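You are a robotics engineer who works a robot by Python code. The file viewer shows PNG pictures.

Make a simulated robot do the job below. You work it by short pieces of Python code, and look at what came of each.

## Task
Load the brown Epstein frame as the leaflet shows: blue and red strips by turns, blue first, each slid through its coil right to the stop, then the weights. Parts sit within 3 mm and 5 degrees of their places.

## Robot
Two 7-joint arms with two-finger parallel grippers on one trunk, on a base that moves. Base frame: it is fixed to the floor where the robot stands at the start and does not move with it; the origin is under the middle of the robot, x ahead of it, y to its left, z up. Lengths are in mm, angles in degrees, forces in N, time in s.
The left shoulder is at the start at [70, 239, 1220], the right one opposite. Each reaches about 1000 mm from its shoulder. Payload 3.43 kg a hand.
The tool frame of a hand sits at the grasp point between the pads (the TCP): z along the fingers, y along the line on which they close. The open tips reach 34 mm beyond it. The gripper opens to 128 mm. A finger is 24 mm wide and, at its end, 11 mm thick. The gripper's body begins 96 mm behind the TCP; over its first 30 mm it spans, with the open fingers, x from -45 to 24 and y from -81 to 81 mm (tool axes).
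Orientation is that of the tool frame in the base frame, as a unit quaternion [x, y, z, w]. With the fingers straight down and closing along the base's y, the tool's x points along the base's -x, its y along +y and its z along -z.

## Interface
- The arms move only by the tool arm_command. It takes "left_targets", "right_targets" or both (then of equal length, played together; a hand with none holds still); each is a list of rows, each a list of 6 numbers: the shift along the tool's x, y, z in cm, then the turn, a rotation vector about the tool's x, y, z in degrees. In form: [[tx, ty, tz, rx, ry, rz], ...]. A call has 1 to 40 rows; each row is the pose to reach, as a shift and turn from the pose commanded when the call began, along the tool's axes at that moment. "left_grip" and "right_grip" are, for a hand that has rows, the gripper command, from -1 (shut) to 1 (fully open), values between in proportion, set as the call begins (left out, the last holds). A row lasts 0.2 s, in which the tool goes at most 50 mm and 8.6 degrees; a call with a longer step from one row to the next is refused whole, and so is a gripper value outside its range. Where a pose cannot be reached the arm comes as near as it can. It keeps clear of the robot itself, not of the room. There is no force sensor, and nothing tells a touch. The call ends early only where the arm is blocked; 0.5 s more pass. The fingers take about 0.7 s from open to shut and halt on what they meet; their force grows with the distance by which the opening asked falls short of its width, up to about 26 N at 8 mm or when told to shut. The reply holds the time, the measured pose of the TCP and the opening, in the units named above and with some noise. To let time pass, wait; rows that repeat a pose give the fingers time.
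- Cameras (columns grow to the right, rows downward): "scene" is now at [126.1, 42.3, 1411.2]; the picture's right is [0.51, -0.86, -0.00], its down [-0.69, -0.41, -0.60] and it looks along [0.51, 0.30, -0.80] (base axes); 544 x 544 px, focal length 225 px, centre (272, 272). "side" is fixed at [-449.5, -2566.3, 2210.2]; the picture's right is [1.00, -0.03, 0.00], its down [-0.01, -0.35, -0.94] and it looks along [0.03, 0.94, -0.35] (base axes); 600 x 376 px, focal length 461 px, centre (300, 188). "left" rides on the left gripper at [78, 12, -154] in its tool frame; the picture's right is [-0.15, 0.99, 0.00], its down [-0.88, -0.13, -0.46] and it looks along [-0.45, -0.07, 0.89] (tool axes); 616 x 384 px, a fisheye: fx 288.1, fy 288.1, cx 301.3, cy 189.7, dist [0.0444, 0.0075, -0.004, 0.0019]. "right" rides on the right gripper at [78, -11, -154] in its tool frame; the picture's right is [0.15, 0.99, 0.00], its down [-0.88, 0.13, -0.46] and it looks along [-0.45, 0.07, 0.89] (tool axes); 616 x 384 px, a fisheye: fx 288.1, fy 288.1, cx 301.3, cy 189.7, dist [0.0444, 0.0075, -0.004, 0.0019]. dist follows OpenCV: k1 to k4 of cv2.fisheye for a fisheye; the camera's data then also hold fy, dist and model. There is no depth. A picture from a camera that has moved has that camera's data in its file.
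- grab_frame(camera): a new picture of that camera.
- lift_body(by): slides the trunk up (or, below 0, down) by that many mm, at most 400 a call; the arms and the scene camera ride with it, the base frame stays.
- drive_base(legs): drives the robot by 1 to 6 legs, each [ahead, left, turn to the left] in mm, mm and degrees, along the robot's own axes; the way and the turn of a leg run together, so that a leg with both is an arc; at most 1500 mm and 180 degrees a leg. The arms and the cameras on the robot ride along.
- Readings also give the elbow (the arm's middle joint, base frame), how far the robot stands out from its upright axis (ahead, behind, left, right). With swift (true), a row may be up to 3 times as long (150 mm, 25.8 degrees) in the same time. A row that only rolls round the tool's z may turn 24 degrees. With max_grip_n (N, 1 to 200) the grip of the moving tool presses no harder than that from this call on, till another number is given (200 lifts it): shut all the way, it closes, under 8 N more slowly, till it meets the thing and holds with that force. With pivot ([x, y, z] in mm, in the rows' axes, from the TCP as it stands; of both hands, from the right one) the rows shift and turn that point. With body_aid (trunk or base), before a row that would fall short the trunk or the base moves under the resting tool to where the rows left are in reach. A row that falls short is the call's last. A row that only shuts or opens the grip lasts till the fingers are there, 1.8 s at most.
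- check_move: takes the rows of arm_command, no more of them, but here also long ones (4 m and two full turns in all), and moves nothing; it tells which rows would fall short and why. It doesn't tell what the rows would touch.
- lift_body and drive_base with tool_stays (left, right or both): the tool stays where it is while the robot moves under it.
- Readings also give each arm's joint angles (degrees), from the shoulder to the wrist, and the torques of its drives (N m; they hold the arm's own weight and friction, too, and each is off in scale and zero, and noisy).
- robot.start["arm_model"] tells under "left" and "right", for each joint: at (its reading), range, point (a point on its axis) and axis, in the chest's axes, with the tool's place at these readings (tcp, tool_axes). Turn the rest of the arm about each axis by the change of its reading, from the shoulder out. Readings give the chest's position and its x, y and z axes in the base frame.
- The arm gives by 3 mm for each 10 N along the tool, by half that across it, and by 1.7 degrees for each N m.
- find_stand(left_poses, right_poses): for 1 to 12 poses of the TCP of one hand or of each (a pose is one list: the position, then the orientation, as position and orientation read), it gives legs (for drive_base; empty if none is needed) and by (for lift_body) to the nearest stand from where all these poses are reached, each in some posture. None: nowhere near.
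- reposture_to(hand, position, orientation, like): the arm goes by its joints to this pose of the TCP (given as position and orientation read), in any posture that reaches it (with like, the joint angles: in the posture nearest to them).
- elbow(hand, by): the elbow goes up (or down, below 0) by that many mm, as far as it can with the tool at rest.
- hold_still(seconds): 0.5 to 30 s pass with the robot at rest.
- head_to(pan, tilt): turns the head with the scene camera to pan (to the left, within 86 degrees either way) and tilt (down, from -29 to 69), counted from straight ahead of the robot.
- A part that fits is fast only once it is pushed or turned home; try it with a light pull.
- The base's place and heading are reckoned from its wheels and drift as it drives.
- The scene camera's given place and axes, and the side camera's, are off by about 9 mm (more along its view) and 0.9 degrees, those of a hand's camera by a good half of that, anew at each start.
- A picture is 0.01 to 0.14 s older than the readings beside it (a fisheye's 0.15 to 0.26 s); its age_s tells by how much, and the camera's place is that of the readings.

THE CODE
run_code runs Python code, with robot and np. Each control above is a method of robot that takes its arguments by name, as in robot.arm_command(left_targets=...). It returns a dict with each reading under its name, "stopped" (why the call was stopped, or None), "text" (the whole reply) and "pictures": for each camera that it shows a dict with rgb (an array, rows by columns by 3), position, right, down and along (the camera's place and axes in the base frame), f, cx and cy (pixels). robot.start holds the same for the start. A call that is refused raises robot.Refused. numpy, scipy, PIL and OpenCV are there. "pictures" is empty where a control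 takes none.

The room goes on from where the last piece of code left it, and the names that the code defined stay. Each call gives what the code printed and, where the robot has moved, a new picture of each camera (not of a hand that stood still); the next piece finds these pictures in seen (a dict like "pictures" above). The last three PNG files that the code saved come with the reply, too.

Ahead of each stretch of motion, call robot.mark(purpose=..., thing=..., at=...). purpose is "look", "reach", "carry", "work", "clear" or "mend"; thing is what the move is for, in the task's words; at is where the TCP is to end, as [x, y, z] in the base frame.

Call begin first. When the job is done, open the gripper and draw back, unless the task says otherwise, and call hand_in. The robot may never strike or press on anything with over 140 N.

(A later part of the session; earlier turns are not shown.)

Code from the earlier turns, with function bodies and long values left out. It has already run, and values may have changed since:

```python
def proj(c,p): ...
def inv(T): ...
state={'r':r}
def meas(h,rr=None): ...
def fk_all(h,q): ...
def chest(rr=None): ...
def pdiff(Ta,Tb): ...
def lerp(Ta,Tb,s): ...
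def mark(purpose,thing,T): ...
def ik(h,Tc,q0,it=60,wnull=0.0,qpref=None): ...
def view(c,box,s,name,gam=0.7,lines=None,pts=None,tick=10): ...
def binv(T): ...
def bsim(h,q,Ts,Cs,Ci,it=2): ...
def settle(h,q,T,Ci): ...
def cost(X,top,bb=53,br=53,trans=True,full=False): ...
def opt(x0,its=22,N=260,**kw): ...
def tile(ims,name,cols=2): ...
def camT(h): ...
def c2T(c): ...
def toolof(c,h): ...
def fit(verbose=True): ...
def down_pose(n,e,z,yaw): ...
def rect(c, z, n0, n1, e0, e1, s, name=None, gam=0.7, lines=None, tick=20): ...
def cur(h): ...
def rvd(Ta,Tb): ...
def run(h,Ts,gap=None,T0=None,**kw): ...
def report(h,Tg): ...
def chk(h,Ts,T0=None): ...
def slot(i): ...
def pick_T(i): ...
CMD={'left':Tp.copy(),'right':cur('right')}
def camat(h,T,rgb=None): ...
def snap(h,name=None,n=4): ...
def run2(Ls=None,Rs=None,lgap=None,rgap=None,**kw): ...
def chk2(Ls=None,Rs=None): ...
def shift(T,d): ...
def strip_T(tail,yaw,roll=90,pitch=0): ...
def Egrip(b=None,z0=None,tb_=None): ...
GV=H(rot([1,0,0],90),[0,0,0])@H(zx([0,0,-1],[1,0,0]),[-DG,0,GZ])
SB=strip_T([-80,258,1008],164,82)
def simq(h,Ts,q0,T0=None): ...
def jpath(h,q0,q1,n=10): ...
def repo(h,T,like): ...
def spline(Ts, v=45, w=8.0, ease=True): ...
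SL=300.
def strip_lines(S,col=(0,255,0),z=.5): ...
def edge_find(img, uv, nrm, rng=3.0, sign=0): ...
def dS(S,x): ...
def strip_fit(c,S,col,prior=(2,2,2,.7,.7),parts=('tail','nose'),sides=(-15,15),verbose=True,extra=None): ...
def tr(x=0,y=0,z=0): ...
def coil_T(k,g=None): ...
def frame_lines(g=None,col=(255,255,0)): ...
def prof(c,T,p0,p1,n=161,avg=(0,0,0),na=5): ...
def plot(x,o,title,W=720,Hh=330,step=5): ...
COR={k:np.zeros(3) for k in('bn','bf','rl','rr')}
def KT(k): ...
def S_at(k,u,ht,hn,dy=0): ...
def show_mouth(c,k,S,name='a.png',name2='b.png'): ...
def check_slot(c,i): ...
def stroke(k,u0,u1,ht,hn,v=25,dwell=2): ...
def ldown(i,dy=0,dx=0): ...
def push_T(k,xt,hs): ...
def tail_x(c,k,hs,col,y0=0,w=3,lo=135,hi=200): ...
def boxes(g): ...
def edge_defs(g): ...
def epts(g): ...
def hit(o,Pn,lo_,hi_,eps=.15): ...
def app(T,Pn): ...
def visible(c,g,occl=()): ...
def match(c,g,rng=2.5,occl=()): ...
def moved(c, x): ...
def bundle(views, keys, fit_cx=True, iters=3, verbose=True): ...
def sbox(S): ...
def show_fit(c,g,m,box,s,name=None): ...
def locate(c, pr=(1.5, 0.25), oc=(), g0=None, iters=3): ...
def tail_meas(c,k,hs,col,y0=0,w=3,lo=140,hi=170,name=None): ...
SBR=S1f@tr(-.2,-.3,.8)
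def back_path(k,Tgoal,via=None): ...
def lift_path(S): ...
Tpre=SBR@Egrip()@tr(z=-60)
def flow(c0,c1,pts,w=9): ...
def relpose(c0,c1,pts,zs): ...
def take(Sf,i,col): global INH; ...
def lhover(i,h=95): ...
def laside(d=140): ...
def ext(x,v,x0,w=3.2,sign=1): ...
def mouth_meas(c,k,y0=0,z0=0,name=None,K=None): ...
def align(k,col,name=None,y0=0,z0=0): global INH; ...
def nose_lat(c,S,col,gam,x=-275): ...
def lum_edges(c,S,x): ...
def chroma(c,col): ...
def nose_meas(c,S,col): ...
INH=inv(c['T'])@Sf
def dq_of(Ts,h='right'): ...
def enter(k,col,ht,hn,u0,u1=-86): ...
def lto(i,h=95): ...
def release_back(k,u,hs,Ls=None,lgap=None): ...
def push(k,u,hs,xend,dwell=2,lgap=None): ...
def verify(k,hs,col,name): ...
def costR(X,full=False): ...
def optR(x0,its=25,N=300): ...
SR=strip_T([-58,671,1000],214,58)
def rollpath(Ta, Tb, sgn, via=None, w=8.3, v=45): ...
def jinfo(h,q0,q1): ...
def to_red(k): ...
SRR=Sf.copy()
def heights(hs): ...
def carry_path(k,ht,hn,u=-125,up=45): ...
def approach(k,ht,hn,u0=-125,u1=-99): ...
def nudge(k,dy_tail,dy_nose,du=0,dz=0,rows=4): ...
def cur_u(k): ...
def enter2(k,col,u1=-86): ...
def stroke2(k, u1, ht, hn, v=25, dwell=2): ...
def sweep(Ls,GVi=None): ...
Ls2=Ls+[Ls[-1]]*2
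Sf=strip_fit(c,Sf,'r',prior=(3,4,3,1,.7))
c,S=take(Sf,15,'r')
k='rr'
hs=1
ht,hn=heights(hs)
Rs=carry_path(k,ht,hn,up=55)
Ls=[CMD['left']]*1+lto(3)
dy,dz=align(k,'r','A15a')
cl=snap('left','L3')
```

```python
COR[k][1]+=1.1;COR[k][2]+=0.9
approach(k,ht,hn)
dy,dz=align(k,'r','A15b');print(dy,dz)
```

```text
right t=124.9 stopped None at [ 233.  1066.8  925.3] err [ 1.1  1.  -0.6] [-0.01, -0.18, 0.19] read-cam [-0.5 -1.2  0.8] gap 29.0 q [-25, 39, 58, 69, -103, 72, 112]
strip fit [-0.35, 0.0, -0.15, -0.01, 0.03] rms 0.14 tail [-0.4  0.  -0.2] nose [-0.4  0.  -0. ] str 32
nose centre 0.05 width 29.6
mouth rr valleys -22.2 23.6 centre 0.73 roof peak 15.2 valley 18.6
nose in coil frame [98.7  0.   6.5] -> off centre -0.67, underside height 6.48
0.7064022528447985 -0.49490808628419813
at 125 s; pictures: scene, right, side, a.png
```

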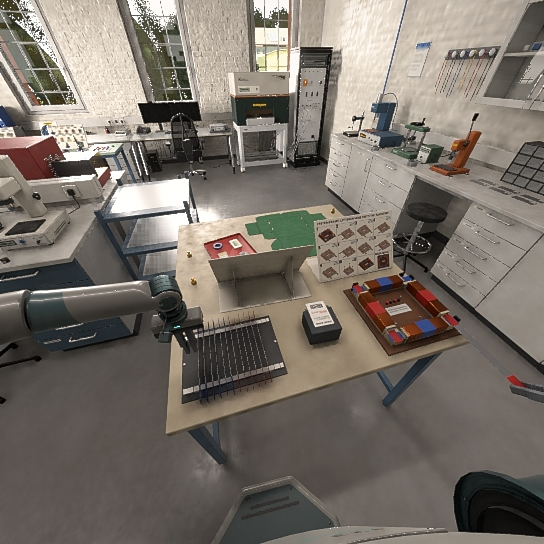

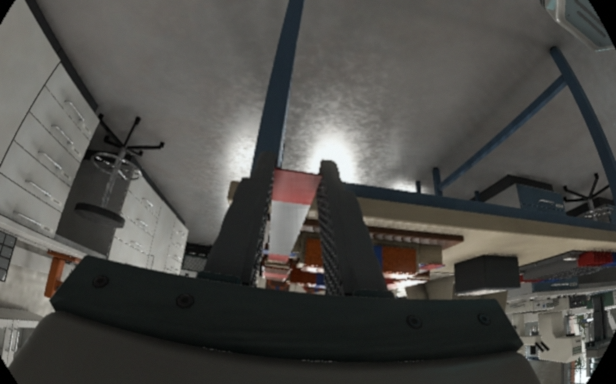

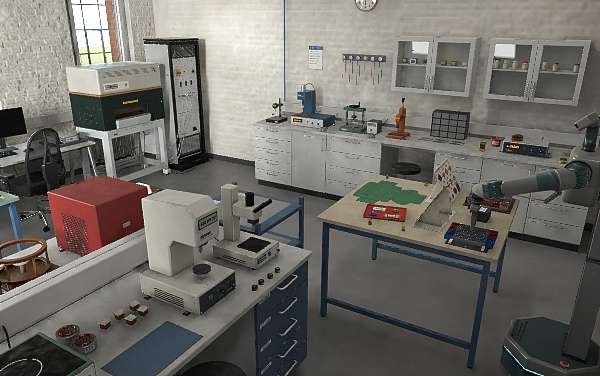

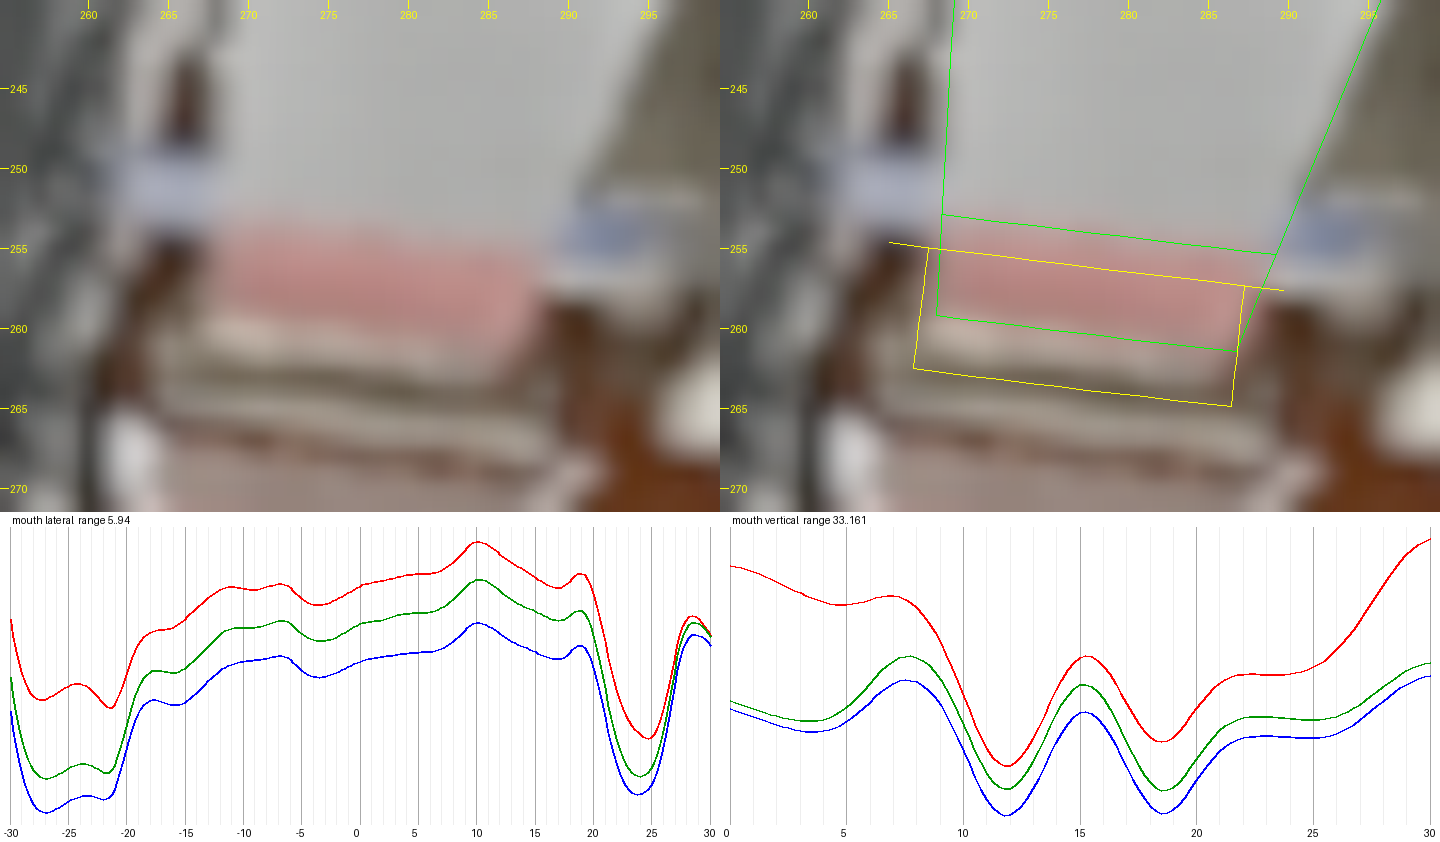

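```python
def enter2(k,col,dy=0,u1=-86):
    K=KT(k);d=u1-cur_u(k);T0=shift(CMD['right'],K[:3,1]*dy)
    Rs=[shift(T0,-K[:3,0]*d*f) for f in(.15,.55,1,1,1)];run2(Rs=Rs)
    c=snap('right','E');c['gap']=29;S0=CMD['right']@INH
    Sf=strip_fit(c,S0,col,parts=('tail',),prior=(2,1,1,.3,.3));slip=(inv(S0)@Sf)[0,3]
    lag=((cur('right')[:3,3]+meas('right')[:3,3])/2-CMD['right'][:3,3])@K[:3,0]
    yc,zc,ims=mouth_meas(c,k);print('slip %.1f lag %.1f'%(slip,lag),state['r']['right_joint torques'])
    u,v=proj(c,(K@[95,0,6,1])[:3]);view(c,(int(u)-22,int(v)-20,int(u)+23,int(v)+12),16,'b.png',.55,tick=5)
    return abs(slip)<1.2 and lag<2.5
print(state['r']['right_joint torques'])
ok=enter2(k,'r',0.5);print(ok)
COR[k][1]+=.5
```

```text
[-3.18, 20.39, 8.2, 8.28, 0.57, -0.72, -0.24]
right t=126.2 stopped None at [ 219.4 1067.2  925.1] err [ 0.3  0.7 -0.8] [-0.03, -0.11, 0.25] read-cam [ 0.2  0.2 -0.1] gap 29.0 q [-24, 39, 57, 69, -104, 72, 113]
strip fit [-0.08, -0.01, -0.06, 0.0, -0.0] rms 0.18 tail [-0.1 -0.  -0.1] nose [-0.1 -0.  -0.1] str 28
mouth rr valleys -22.1 23.8 centre 0.85 roof peak 15.4 valley 18.8
slip -0.1 lag 0.4 [-2.62, 20.97, 7.73, 8.25, 0.48, -0.6, -0.14]
True
at 126 s; pictures: scene, right, side, b.png
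```

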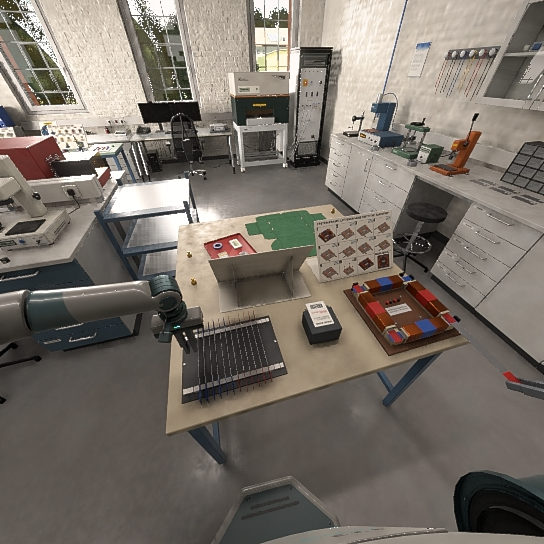

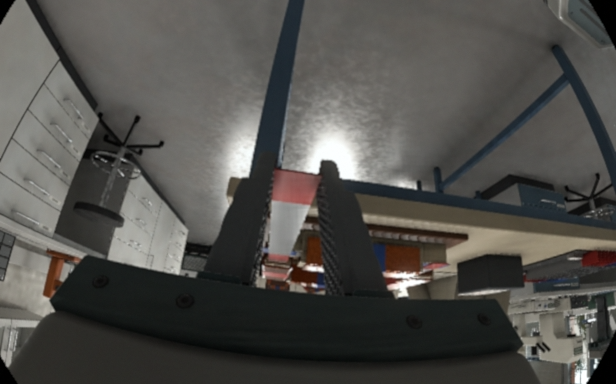

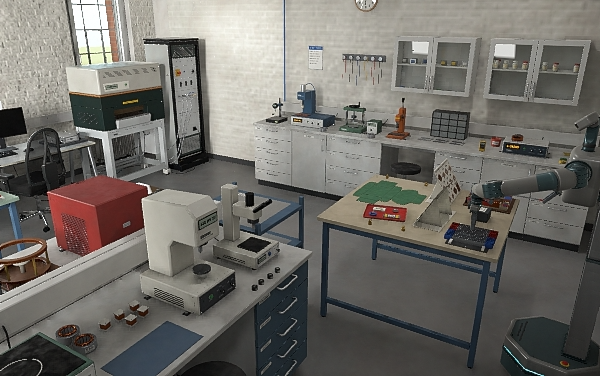

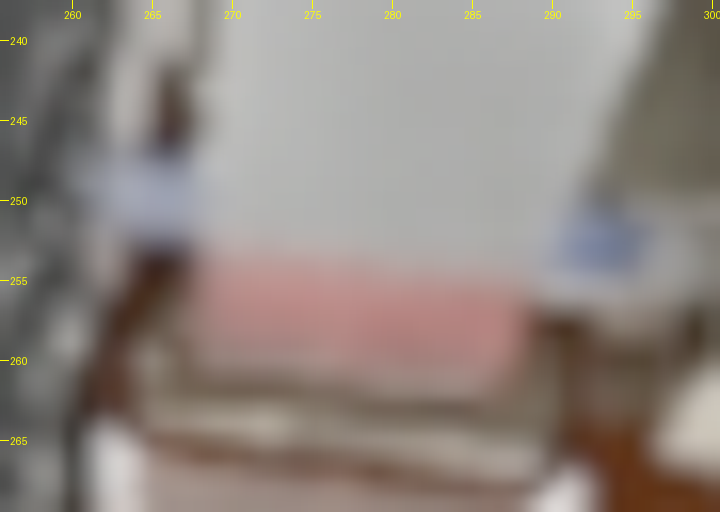

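```python
def do_stroke(k,col,i,ht,hn,u1=119,Ls=None):
    Rs=stroke2(k,u1,ht,hn)
    t=chk2(Ls,Rs);assert 'short' not in t,t
    run2(Ls,Rs)
    c=snap('right','S%d'%i);c['gap']=29
    S0=CMD['right']@INH
    Sf=strip_fit(c,S0,col,parts=('tail',),prior=(2,1,1,.3,.3));sl=(inv(S0)@Sf)[:3,3];print('slip',sl)
    cc,xd=locate(c,oc=(sbox(S0),))
    Sr=cc['T']@inv(c['T'])@Sf;K0=coil_T(k)
    print('real tail',(inv(K0)@Sr)[:3,3],'nose',(inv(K0)@Sr@[-SL,0,0,1])[:3],state['r']['right_joint torques'])
    view(cc,(200,100,400,300),4,'a.png',.55,lines=frame_lines())
    return sl,xd
sl,xd=do_stroke(k,'r',15,ht,hn,118.5)
```

```text
right t=128.6 stopped None at [  15.8 1070.6  924.3] err [ 1.1  0.5 -1.7] [-0.07, -0.21, 0.39] read-cam [-0.7  0.5  0.2] gap 29.0 q [2, 45, 35, 58, -114, 66, 122]
strip fit [0.35, 0.02, -0.06, -0.02, 0.11] rms 0.17 tail [ 0.3  0.  -0.1] nose [0.3 0.1 0.5] str 26
slip [ 0.3  0.  -0.1]
locate 90 med 0.31 [-0.55, -2.72, -1.2, 0.28, 0.1, 0.19]
real tail [180.8   1.    3.7] nose [-119.2    0.1    7.3] [8.92, 23.77, 6.98, 9.09, 0.27, -1.18, -0.13]
at 129 s; pictures: scene, right, side, a.png
```

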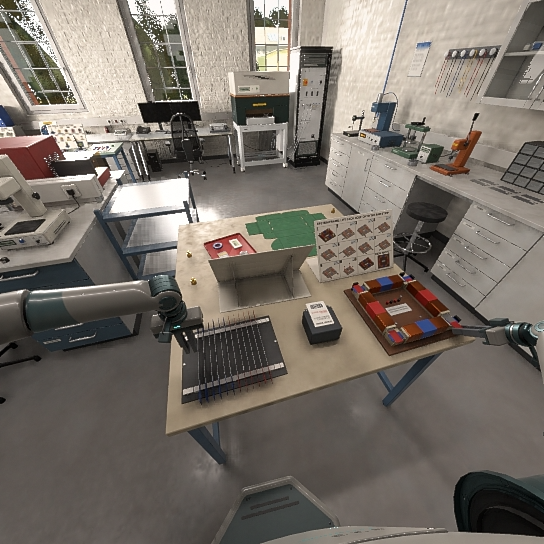

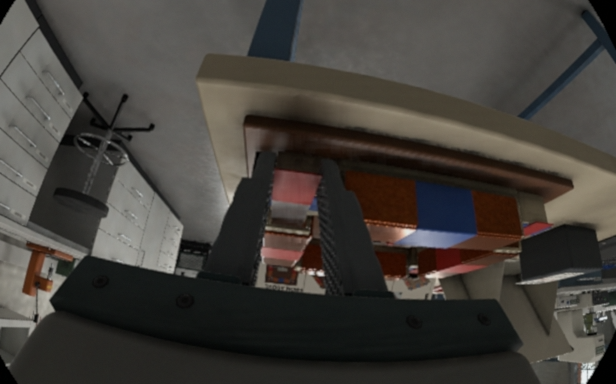

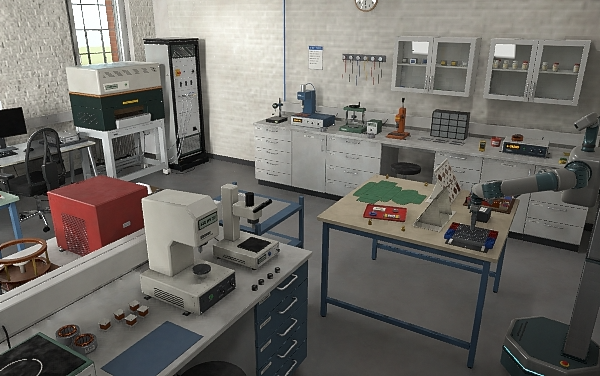

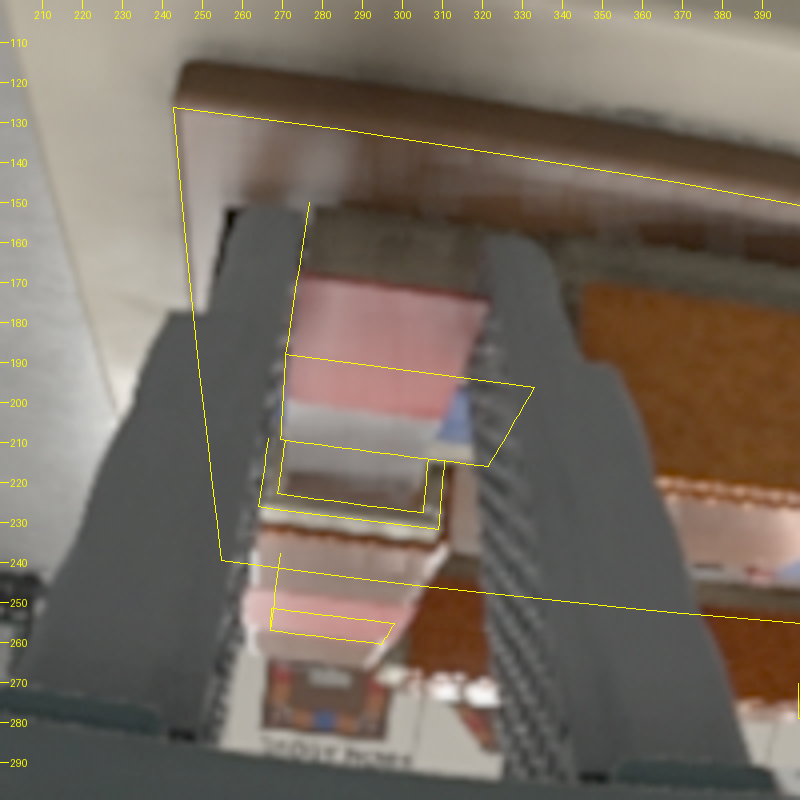

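```python
COR['rr'][0]=0.5
u=cur_u(k);print(u)
mark('work','red strip 15 to its stop',push_T(k,144,hs))
release_back(k,u,hs,Ls=ldown(3))
push(k,u,hs,144,lgap=0)
print('left gap',state['r']['left_finger_gap'])
xe=verify(k,hs,'r','V15')
```

```text
119.49040005119994
left t=130.2 stopped None at [-164.   108.2  909.5] err [-0.4  0.  -0.5] [0.24, -0.08, 0.33] read-cam [-0.6  1.2  1.7] gap 12.0 q [71, 34, -107, 95, 70, -65, 73]
right t=130.2 stopped None at [  39.6 1071.6  935.2] err [-1.9  2.   0.2] [-0.2, 0.0, 0.11] read-cam [ 2.2 -1.7  0. ] gap 41.3 q [-3, 45, 38, 62, -113, 68, 124]
left t=132.3 stopped None at [-163.8  107.9  909.6] err [-0.1 -0.3 -0.4] [0.24, -0.19, 0.16] read-cam [-2.3  0.8  0.5] gap 0.0 q [70, 33, -107, 95, 70, -65, 73]
right t=132.3 stopped None at [   3.1 1072.1  934.5] err [ 3.1  1.8 -0.5] [-0.41, -0.25, 0.03] read-cam [-0.1 -1.   0.1] gap 12.1 q [4, 45, 33, 58, -116, 67, 124]
left gap 0.0
locate 119 med 0.31 [1.82, -1.92, -1.03, -0.1, 0.18, -0.2]
TAIL rr 150.3 torques [11.32, 21.89, 5.46, 9.5, 0.64, -1.31, -0.22]
at 132 s; pictures: scene, right, left, side, b.png, a.png
```

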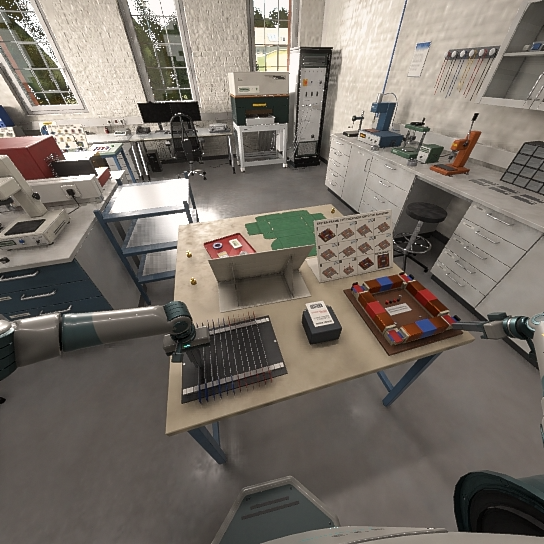

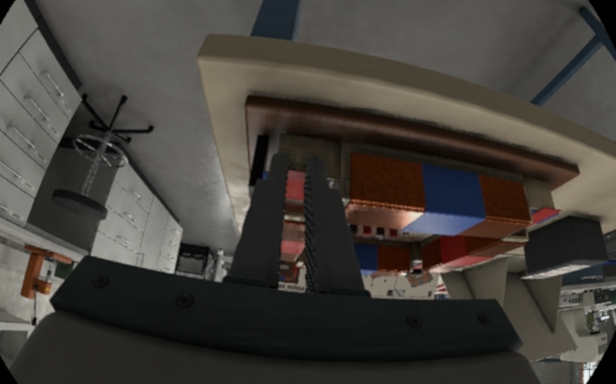

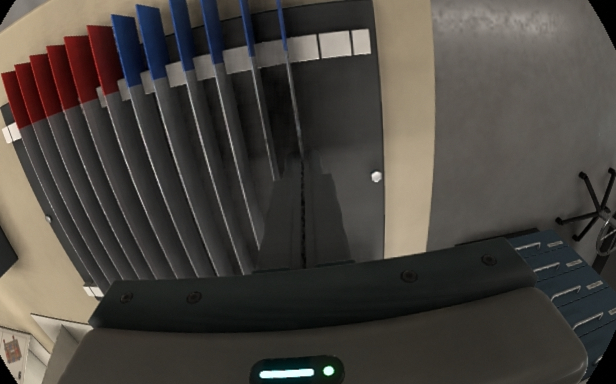

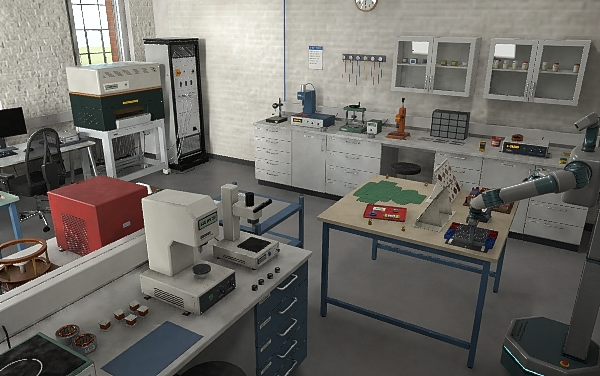

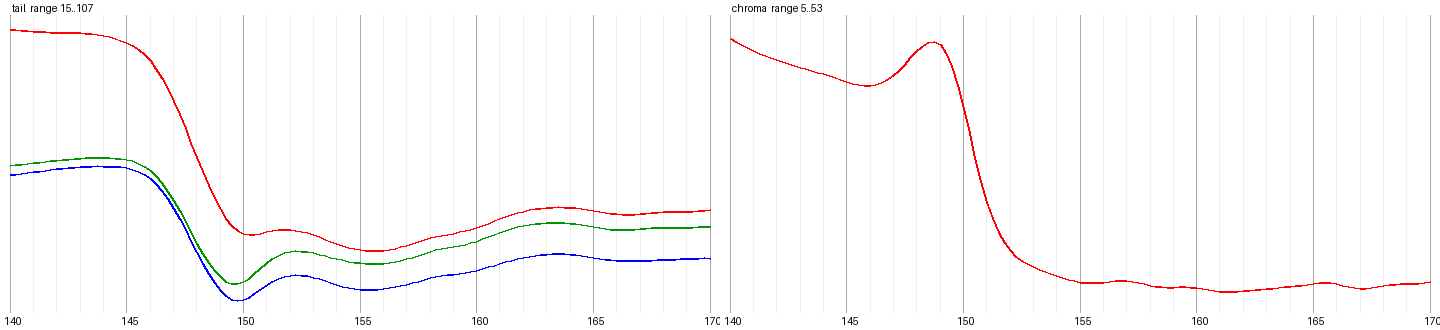

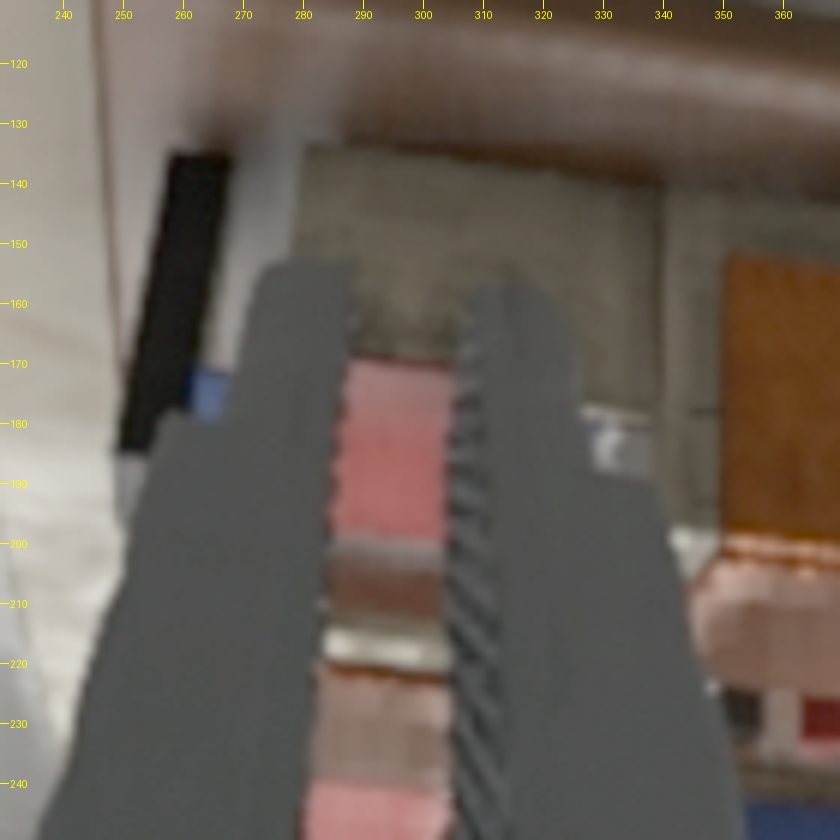

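```python
q0=state['r']['right_joint angles'];C=chest()
T0=CMD['right'];K=KT('rr')
Tup=shift(T0,K[:3,0]*60+[0,-40,130])
Rup=spline([T0,shift(T0,K[:3,0]*22+[0,0,12]),Tup]);qu=simq('right',Rup,q0);print(len(Rup),qu)
Tb=push_T('bn',144,2)
for p in ([-149,793,1103],[-60,793,1100],[-45,700,1090],[-45,600,1090],[-45,500,1090]):
    Tm=lerp(Tb,Tpre,0.0).copy();Tm[:3,3]=p
    q,e,pts=ik('right',inv(C)@Tm,np.array([91,52,-114,98,-120,94,-44.]))
    print(p,q.round(),e,jinfo('right',qu[0],q),simq('right',spline([Tm,Tpre]),q))
print((SB@GV)[:3,3],SB[:3,3],(SB@[-300,0,0,1]))
```

```text
5 (array([ -12.,   47.,   47.,   87., -114.,   80.,  143.]), 29, np.float64(0.0), array([ 437.,  799., 1157.]))
[-149, 793, 1103] [  91.   51. -114.   96. -120.   93.  -44.] (np.float64(2.815452117246441e-05), np.float64(4.957700389981991e-06)) dev 72 sink 22 lowest tip [-138.  831. 1016.] leftmost [-200.  676. 1024.] (array([  82.,    4., -117.,  129., -143.,  101.,  -36.]), 13, np.float64(0.0), array([ -53.,  521., 1358.]))
[-60, 793, 1100] [  91.   60. -116.  112. -123.   97.  -37.] (np.float64(0.04482655349322455), np.float64(0.0045065469421481305)) dev 82 sink 4 lowest tip [ -50.  951. 1035.] leftmost [-171.  694. 1053.] (array([  82.,    4., -117.,  129., -143.,  101.,  -35.]), 9, np.float64(0.0), array([ -53.,  521., 1358.]))
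[-45, 700, 1090] [  88.   52. -114.  119. -120.  103.  -23.] (np.float64(0.024828120986296835), np.float64(0.0009544400734193812)) dev 109 sink 9 lowest tip [ -82.  893. 1029.] leftmost [-142.  610. 1039.] (array([  83.,    3., -118.,  129., -142.,  100.,  -34.]), 8, np.float64(0.0), array([ -55.,  516., 1368.]))
[-45, 600, 1090] [  85.   39. -111.  120. -113.  109.  -10.] (np.float64(0.0017992520078922325), np.float64(0.0001711723370899689)) dev 120 sink 21 lowest tip [-107.  822. 1018.] leftmost [-112.  512. 1033.] (array([  85.,    3., -119.,  129., -142.,   98.,  -32.]), 6, np.float64(0.0), array([ -57.,  511., 1378.]))
[-45, 500, 1090] [  82.   26. -107.  117. -106.  113.   -1.] (np.float64(3.418945037304981e-05), np.float64(2.7691036893991148e-06)) dev 129 sink 37 lowest tip [-104.  800. 1002.] leftmost [ -81.  420. 1033.] (array([  86.,    2., -120.,  129., -141.,   97.,  -31.]), 2, np.float64(0.0), array([ -58.,  506., 1386.]))
[-212.6  267.2 1011.9] [ -80.  258. 1008.] [-368.4  340.7 1008.     1. ]
at 132 s; pictures: none, as the robot has not moved
```

```python
QM=np.array([91,51,-114,96,-120,93,-44.])
def to_blue():
    T0=CMD['right'];K=KT('rr');C=chest()
    Tup=shift(T0,K[:3,0]*60+[0,-40,130])
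    Rup=spline([T0,shift(T0,K[:3,0]*22+[0,0,12]),Tup]);t=chk2(None,Rup);assert 'short' not in t,t
    Tm=push_T('bn',144,2).copy();Tm[:3,3]=[-140,785,1103]
    mark('reach','tail of the next blue strip',SB@Egrip())
    run2(None,Rup,rgap=48)
    q0=np.array(state['r']['right_joint angles']);q1,e,pts=ik('right',inv(C)@Tm,QM)
    P=np.array([app(C,fk_all('right',q0*(1-s)+q1*s)[1]) for s in np.linspace(0,1,21)])
    print(jinfo('right',q0,q1),'wrist/elbow min n',P[:,3:,0].min().round(),'min z',P[:,3:,2].min().round())
    assert P[:,3:,0].min()>-330 and P[:,3:,2].min()>1020
    repo('right',Tm,q1)
    Rs=spline([Tm,Tpre]);Ls=lift_path(SB);n=max(len(Rs),len(Ls));Rs+=[Rs[-1]]*(n+2-len(Rs))
    print(len(Rs),len(Ls),simq('right',Rs,state['r']['right_joint angles']))
    return Ls,Rs
Ls,Rs=to_blue()
print(chk2(Ls,Rs)[:300])
for i in range(len(Rs)):
    L=Ls[min(i,len(Ls)-1)];S=L@inv(GV);print(Rs[i][:3,3].round(),L[:3,3].round(),S[:3,3].round())
```

```text
right t=133.8 stopped None at [  60.7 1029.3 1066.5] err [0.7 0.  1.5] [-0.13, -0.11, -0.2] read-cam [ 0.2 -0.7 -0.7] gap 48.2 q [-13, 46, 48, 88, -114, 80, 143]
dev 69 sink 21 lowest tip [-111.  861. 1018.] leftmost [-196.  665. 1028.] wrist/elbow min n -165.0 min z 1151.0
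right t=139.9 stopped None at [-141.2  785.3 1102.9] err [-1.2  0.3 -0.1] [-0.15, 0.06, 0.06] read-cam [ 0.6 -1.3  0.7] gap 48.2 q [90, 52, -114, 100, -121, 95, -42]
16 13 (array([  81.,    4., -117.,  129., -143.,  101.,  -35.]), 12, np.float64(0.0), array([ -55.,  520., 1356.]))
every row is in reach
[-136.  765. 1102.] [-164.  108.  932.] [-34. 106. 904.]
[-129.  724. 1099.] [-165.  112.  973.] [-35. 109. 946.]
[-121.  683. 1097.] [-169.  126.  988.] [-39. 125. 963.]
[-114.  642. 1095.] [-174.  141. 1003.] [-43. 140. 980.]
[-106.  601. 1092.] [-178.  156. 1017.] [-47. 155. 996.]
[ -99.  560. 1090.] [-183.  171. 1017.] [-51. 170. 999.]
[ -91.  520. 1088.] [-187.  186. 1016.] [ -55.  184. 1001.]
[ -84.  479. 1085.] [-192.  200. 1015.] [ -60.  198. 1003.]
[ -76.  438. 1083.] [-197.  215. 1015.] [ -64.  212. 1004.]
[ -69.  397. 1081.] [-201.  230. 1014.] [ -69.  226. 1006.]
[ -61.  356. 1078.] [-206.  245. 1013.] [ -73.  239. 1007.]
[ -54.  315. 1076.] [-210.  260. 1012.] [ -78.  252. 1008.]
[ -46.  275. 1074.] [-213.  267. 1012.] [ -80.  258. 1008.]
[ -43.  254. 1072.] [-213.  267. 1012.] [ -80.  258. 1008.]
[ -43.  254. 1072.] [-213.  267. 1012.] [ -80.  258. 1008.]
[ -43.  254. 1072.] [-213.  267. 1012.] [ -80.  258. 1008.]
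at 140 s; pictures: scene, right, side
```

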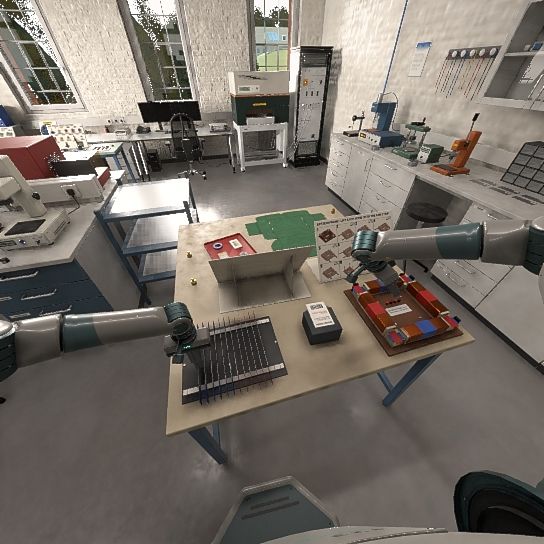

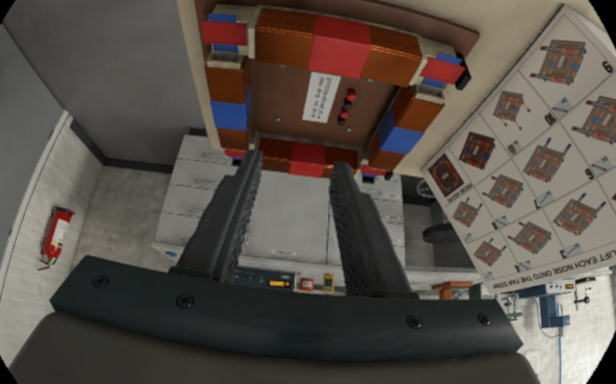

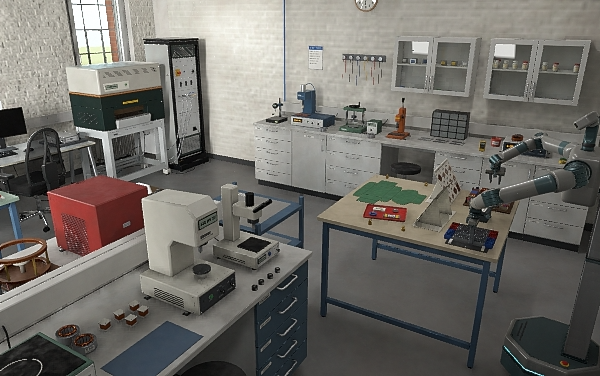

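```python
c=snap('right','O1',n=6);c['gap']=48
cc,xd=locate(c)
view(cc,(190,0,490,200),5,'a.png',.7)
```

```text
locate 224 med 0.39 [-1.11, -2.17, 1.6, -0.34, 0.3, -0.2]
at 140 s; pictures: a.png
```

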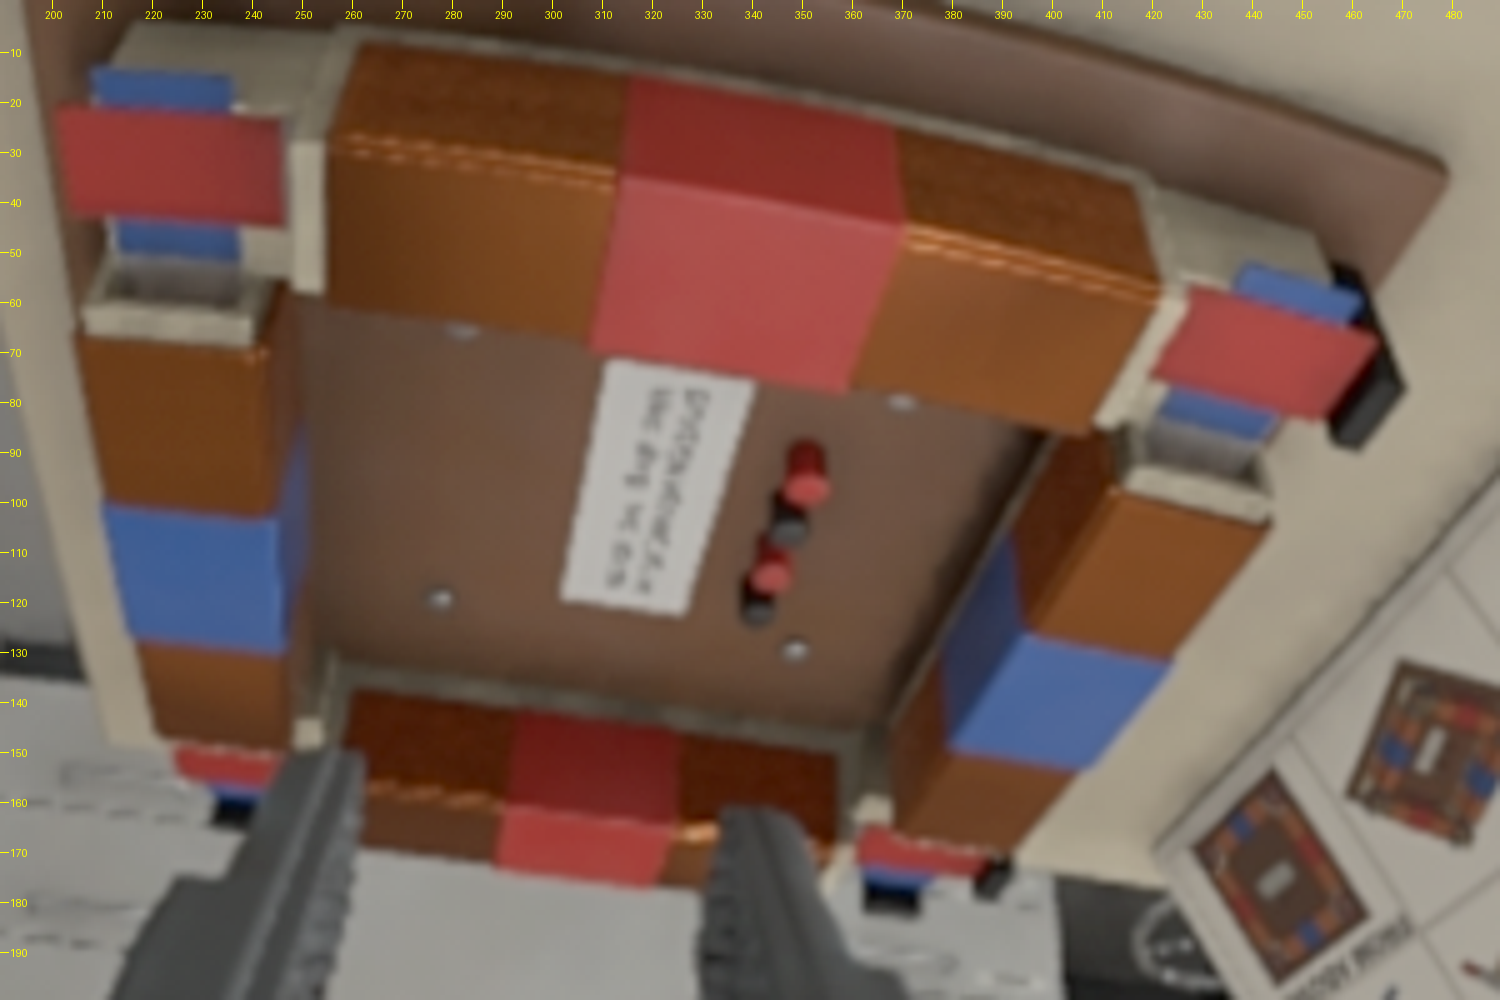

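```python
def present(Ls,Rs,i,col,rgap=48):
    n=max(len(Ls),len(Rs));Ls=list(Ls);Ls+=[Ls[-1]]*(n+(2 if pdiff(Rs[-1],Rs[-2])[0]>0 or len(Ls)>=n-1 else 0)-len(Ls))
    t=chk2(Ls,Rs);assert 'short' not in t,t
    run2(Ls,Rs,rgap=rgap)
    c=snap('right','H%d'%i);c['gap']=48;S0=SBR if col=='b' else SRR
    Sf=strip_fit(c,S0,col,prior=(3,4,3,1,.7));Sf=strip_fit(c,Sf,col,prior=(3,4,3,1,.7))
    print('from nominal',(inv(S0)@Sf)[:3,3],rvd(S0,Sf))
    view(c,(200,60,400,290),4,'a.png',.6,lines=strip_lines(Sf))
    return Sf
Sf=present(Ls,Rs,3,'b')
```

```text
left t=144.1 stopped None at [-213.2  267.  1013.1] err [-0.6 -0.2  1.2] [0.07, -0.03, 0.07] read-cam [-0.7 -0.4 -0.4] gap 0.0 q [46, 23, -62, 56, 140, -70, -15]
right t=144.1 stopped None at [ -43.3  254.8 1073.5] err [-0.6  0.5  1.1] [-0.04, -0.03, -0.18] read-cam [-0.1 -1.   0.5] gap 48.2 q [85, 3, -119, 130, -141, 100, -32]
strip fit [-0.49, 4.69, -1.76, 0.65, -0.31] rms 0.09 tail [-0.5  4.7 -1.8] nose [-0.5  1.3 -3.4] str 41
strip fit [-0.29, 0.01, -0.19, 0.01, 0.02] rms 0.09 tail [-0.3  0.  -0.2] nose [-0.3 -0.  -0.1] str 41
from nominal [-0.8  4.7 -1.9] [-0.1 -0.2  0.7]
at 144 s; pictures: scene, right, left, side, a.png
```

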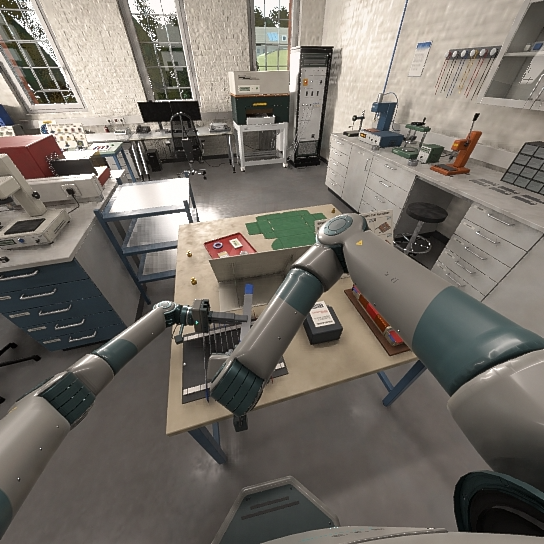

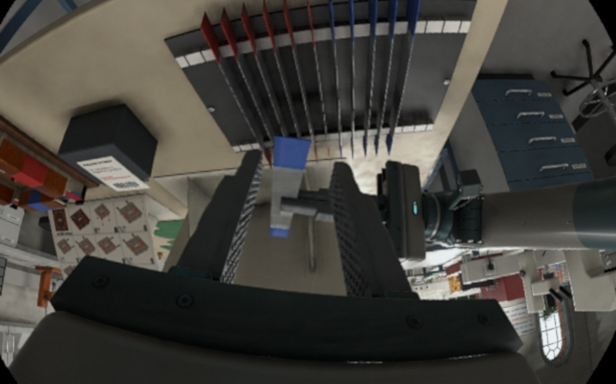

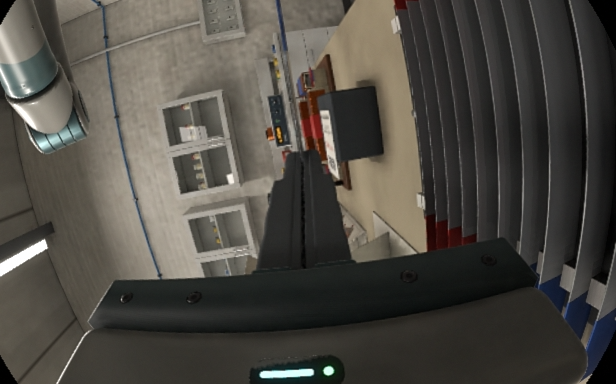

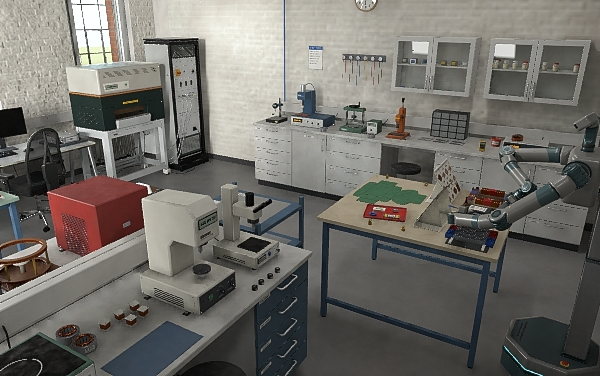

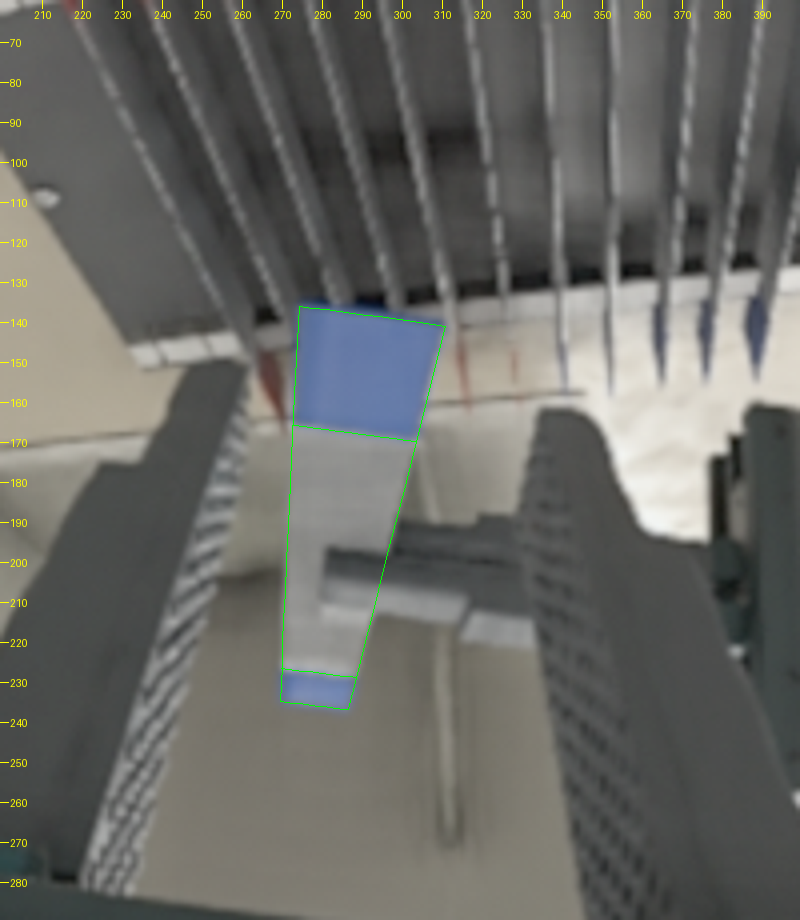

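```python
NAME={'bn':'near','bf':'far','rl':'left','rr':'right'}
def carry(Sf,i,col,k,hs,Lfun):
    global ht,hn
    c,S=take(Sf,i,col)
    ht,hn=heights(hs)
    Rs=carry_path(k,ht,hn,up=45 if col=='b' else 55);Ls=Lfun()
    t=chk2(Ls,Rs);assert 'short' not in t,t
    P=np.array([np.r_[(T@INH)[:3,3],(T@INH@[-SL,0,0,1])[:3]] for T in Rs]);print(P[::2].round())
    mark('carry','%s strip %d into the %s coil'%('blue' if col=='b' else 'red',i,NAME[k]),S_at(k,118,ht,hn)@inv(INH))
    run2(Ls,Rs)
    return align(k,col,'A%da'%i)
k='bn';hs=2
dy,dz=carry(Sf,3,'b',k,hs,laside);print(dy,dz)
```

```text
right t=145.4 stopped None at [ -79.9  264.9 1021.8] err [-0.3  2.2 -1.1] [0.23, -0.08, -0.02] read-cam [ 0.7 -1.3 -0.5] gap 48.2 q [82, 5, -124, 122, -148, 91, -36]
right t=146.0 stopped None at [ -79.8  264.8 1021.9] err [-0.2  2.1 -1.1] [0.25, -0.14, 0.03] read-cam [ 0.6 -1.3 -0.5] gap 29.4 q [82, 5, -124, 122, -148, 91, -36]
left t=146.6 stopped None at [-213.7  267.3 1013.5] err [-1.   0.1  1.6] [0.14, -0.12, 0.1] read-cam [-0.7 -0.9 -0. ] gap 12.2 q [46, 23, -62, 56, 140, -70, -15]
strip fit [0.05, 0.02, 3.76, 0.52, -0.03] rms 0.24 tail [0.1 0.  3.8] nose [ 0.1 -2.7  3.6] str 36
[[ -74.  281. 1009. -364.  359. 1008.]
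 [ -69.  323.  998. -331.  469.  994.]
 [ -65.  359.  989. -281.  567.  982.]
 [ -61.  395.  979. -217.  652.  973.]
 [ -58.  431.  969. -142.  719.  965.]
 [ -54.  467.  959.  -61.  767.  960.]
 [ -53.  496.  912.  -48.  796.  915.]
 [ -53.  516.  912.  -47.  816.  915.]
 [ -52.  520.  912.  -47.  820.  915.]]
left t=150.3 stopped None at [-252.7  133.8 1031.8] err [-1.9 -0.1  0.4] [0.1, -0.13, 0.21] read-cam [-0.3  1.  -0.1] gap 12.2 q [49, 28, -57, 44, 140, -88, -18]
right t=150.3 stopped None at [-52.3 523.3 924.3] err [0.1 2.6 0.8] [-0.07, -0.03, 0.04] read-cam [ 0.8 -0.6 -1.4] gap 29.4 q [72, 23, -120, 102, -119, 98, -3]
strip fit [0.71, -0.1, 0.3, -0.04, -0.12] rms 0.22 tail [ 0.7 -0.1  0.3] nose [ 0.7  0.1 -0.3] str 35
nose centre 0.01 width 30.1
mouth bn valleys -23.1 22.1 centre -0.47 roof peak 15.9 valley 19.7
nose in coil frame [125.7   0.1   7.1] -> off centre 0.58, underside height 6.21
-0.47843730969014253 0.39933339127221146
at 150 s; pictures: scene, right, left, side, a.png
```

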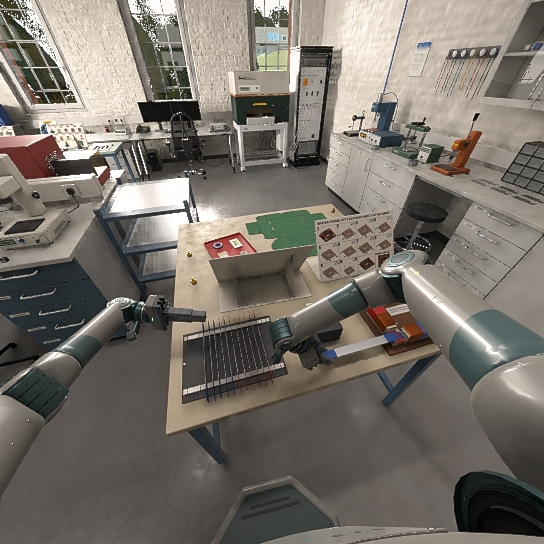

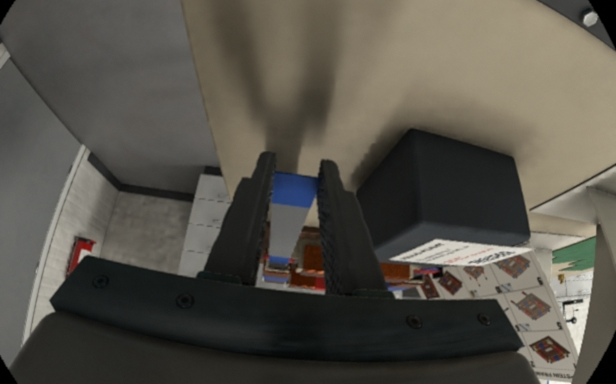

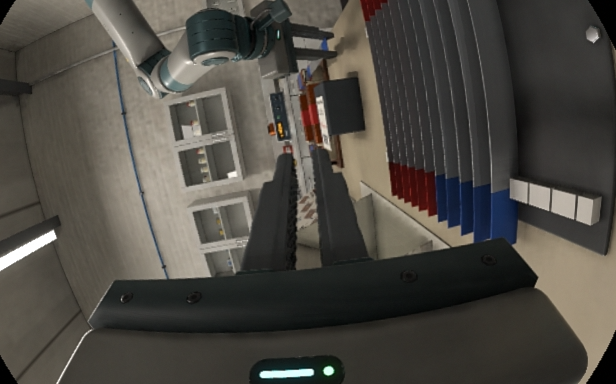

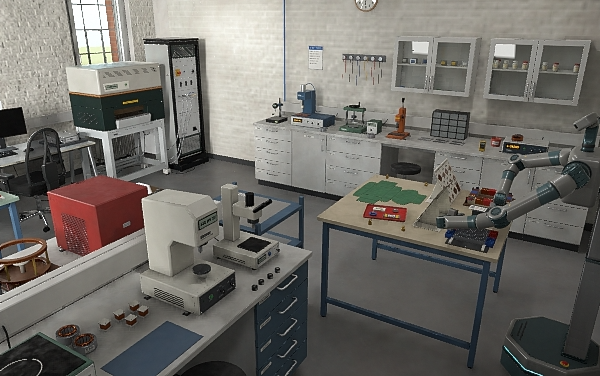

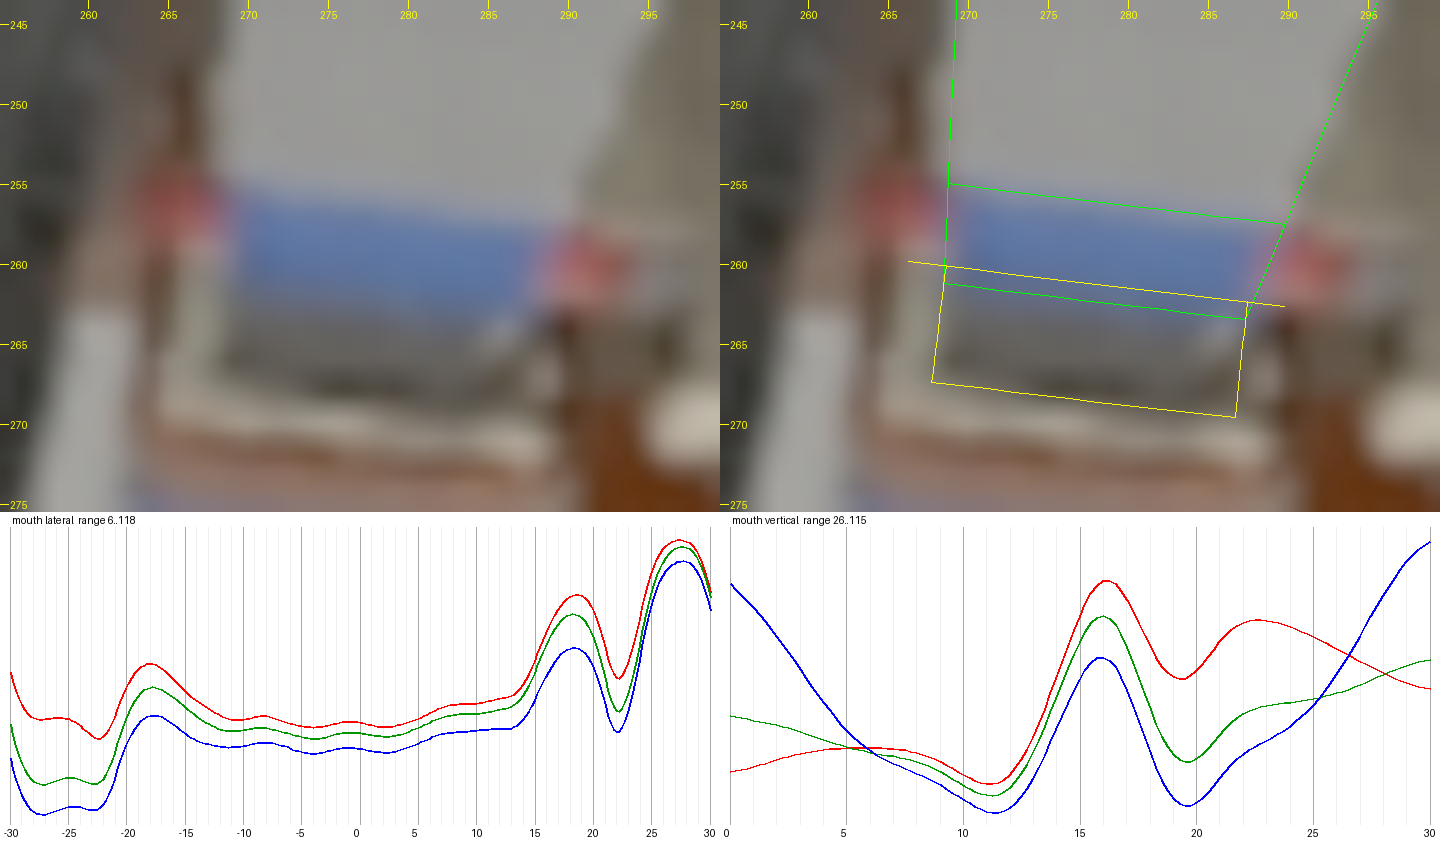

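```python
def finger_front(k,u,ht,hn,hs):
    T=inv(KT(k))@S_at(k,u,ht,hn)@inv(INH)
    P=app(T,np.array([[x,0,z] for x in np.linspace(-12,12,25) for z in np.linspace(0,33,34)],float))
    m=P[:,2]<=hs+.5
    return 'finger front below the stack top %.1f, lowest %.1f'%(P[m,0].min(),P[:,2].min())
print(finger_front(k,118,ht,hn,hs))
def check_in(k,col):
    K=KT(k);c=snap('right','E');c['gap']=29;S0=CMD['right']@INH
    Sf=strip_fit(c,S0,col,parts=('tail',),prior=(2,1,1,.3,.3));slip=(inv(S0)@Sf)[0,3]
    lag=((cur('right')[:3,3]+meas('right')[:3,3])/2-CMD['right'][:3,3])@K[:3,0]
    yc,zc,ims=mouth_meas(c,k);print('slip %.1f lag %.1f'%(slip,lag),state['r']['right_joint torques'])
    u,v=proj(c,(K@[95,0,6,1])[:3]);view(c,(int(u)-22,int(v)-20,int(u)+23,int(v)+12),16,'b.png',.55,tick=5)
    return abs(slip)<1.2 and lag<2.5
def enter3(k,col,dy=0,dz=0):
    K=KT(k);u0=cur_u(k);T0=shift(CMD['right'],K[:3,1]*dy+K[:3,2]*dz)
    Rs=[shift(T0,-K[:3,0]*(u-u0)) for u in(u0+4,u0+14,-102,-97,-92,-86,-86,-86)];run2(Rs=Rs)
    return check_in(k,col)
print(state['r']['right_joint torques'])
ok=enter3(k,'b',-0.2,0);print(ok)
```

```text
finger front below the stack top 151.1, lowest -17.3
[25.03, -1.41, 7.89, 4.0, -0.39, 0.69, -0.16]
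right t=152.0 stopped None at [-52.5 563.3 922.6] err [-0.6  2.9 -1. ] [-0.21, -0.04, 0.11] read-cam [-0.5 -2.   1.3] gap 29.4 q [73, 28, -121, 103, -121, 96, -5]
strip fit [0.14, 0.0, -0.06, 0.0, 0.27] rms 0.20 tail [ 0.1  0.  -0.1] nose [ 0.1 -0.   1.4] str 29
mouth bn valleys -21.7 22.0 centre 0.12 roof peak 14.9 valley 18.8
slip 0.1 lag -1.8 [25.11, -0.6, 8.22, 4.09, -0.41, 0.66, -0.16]
True
at 152 s; pictures: scene, right, side, b.png
```

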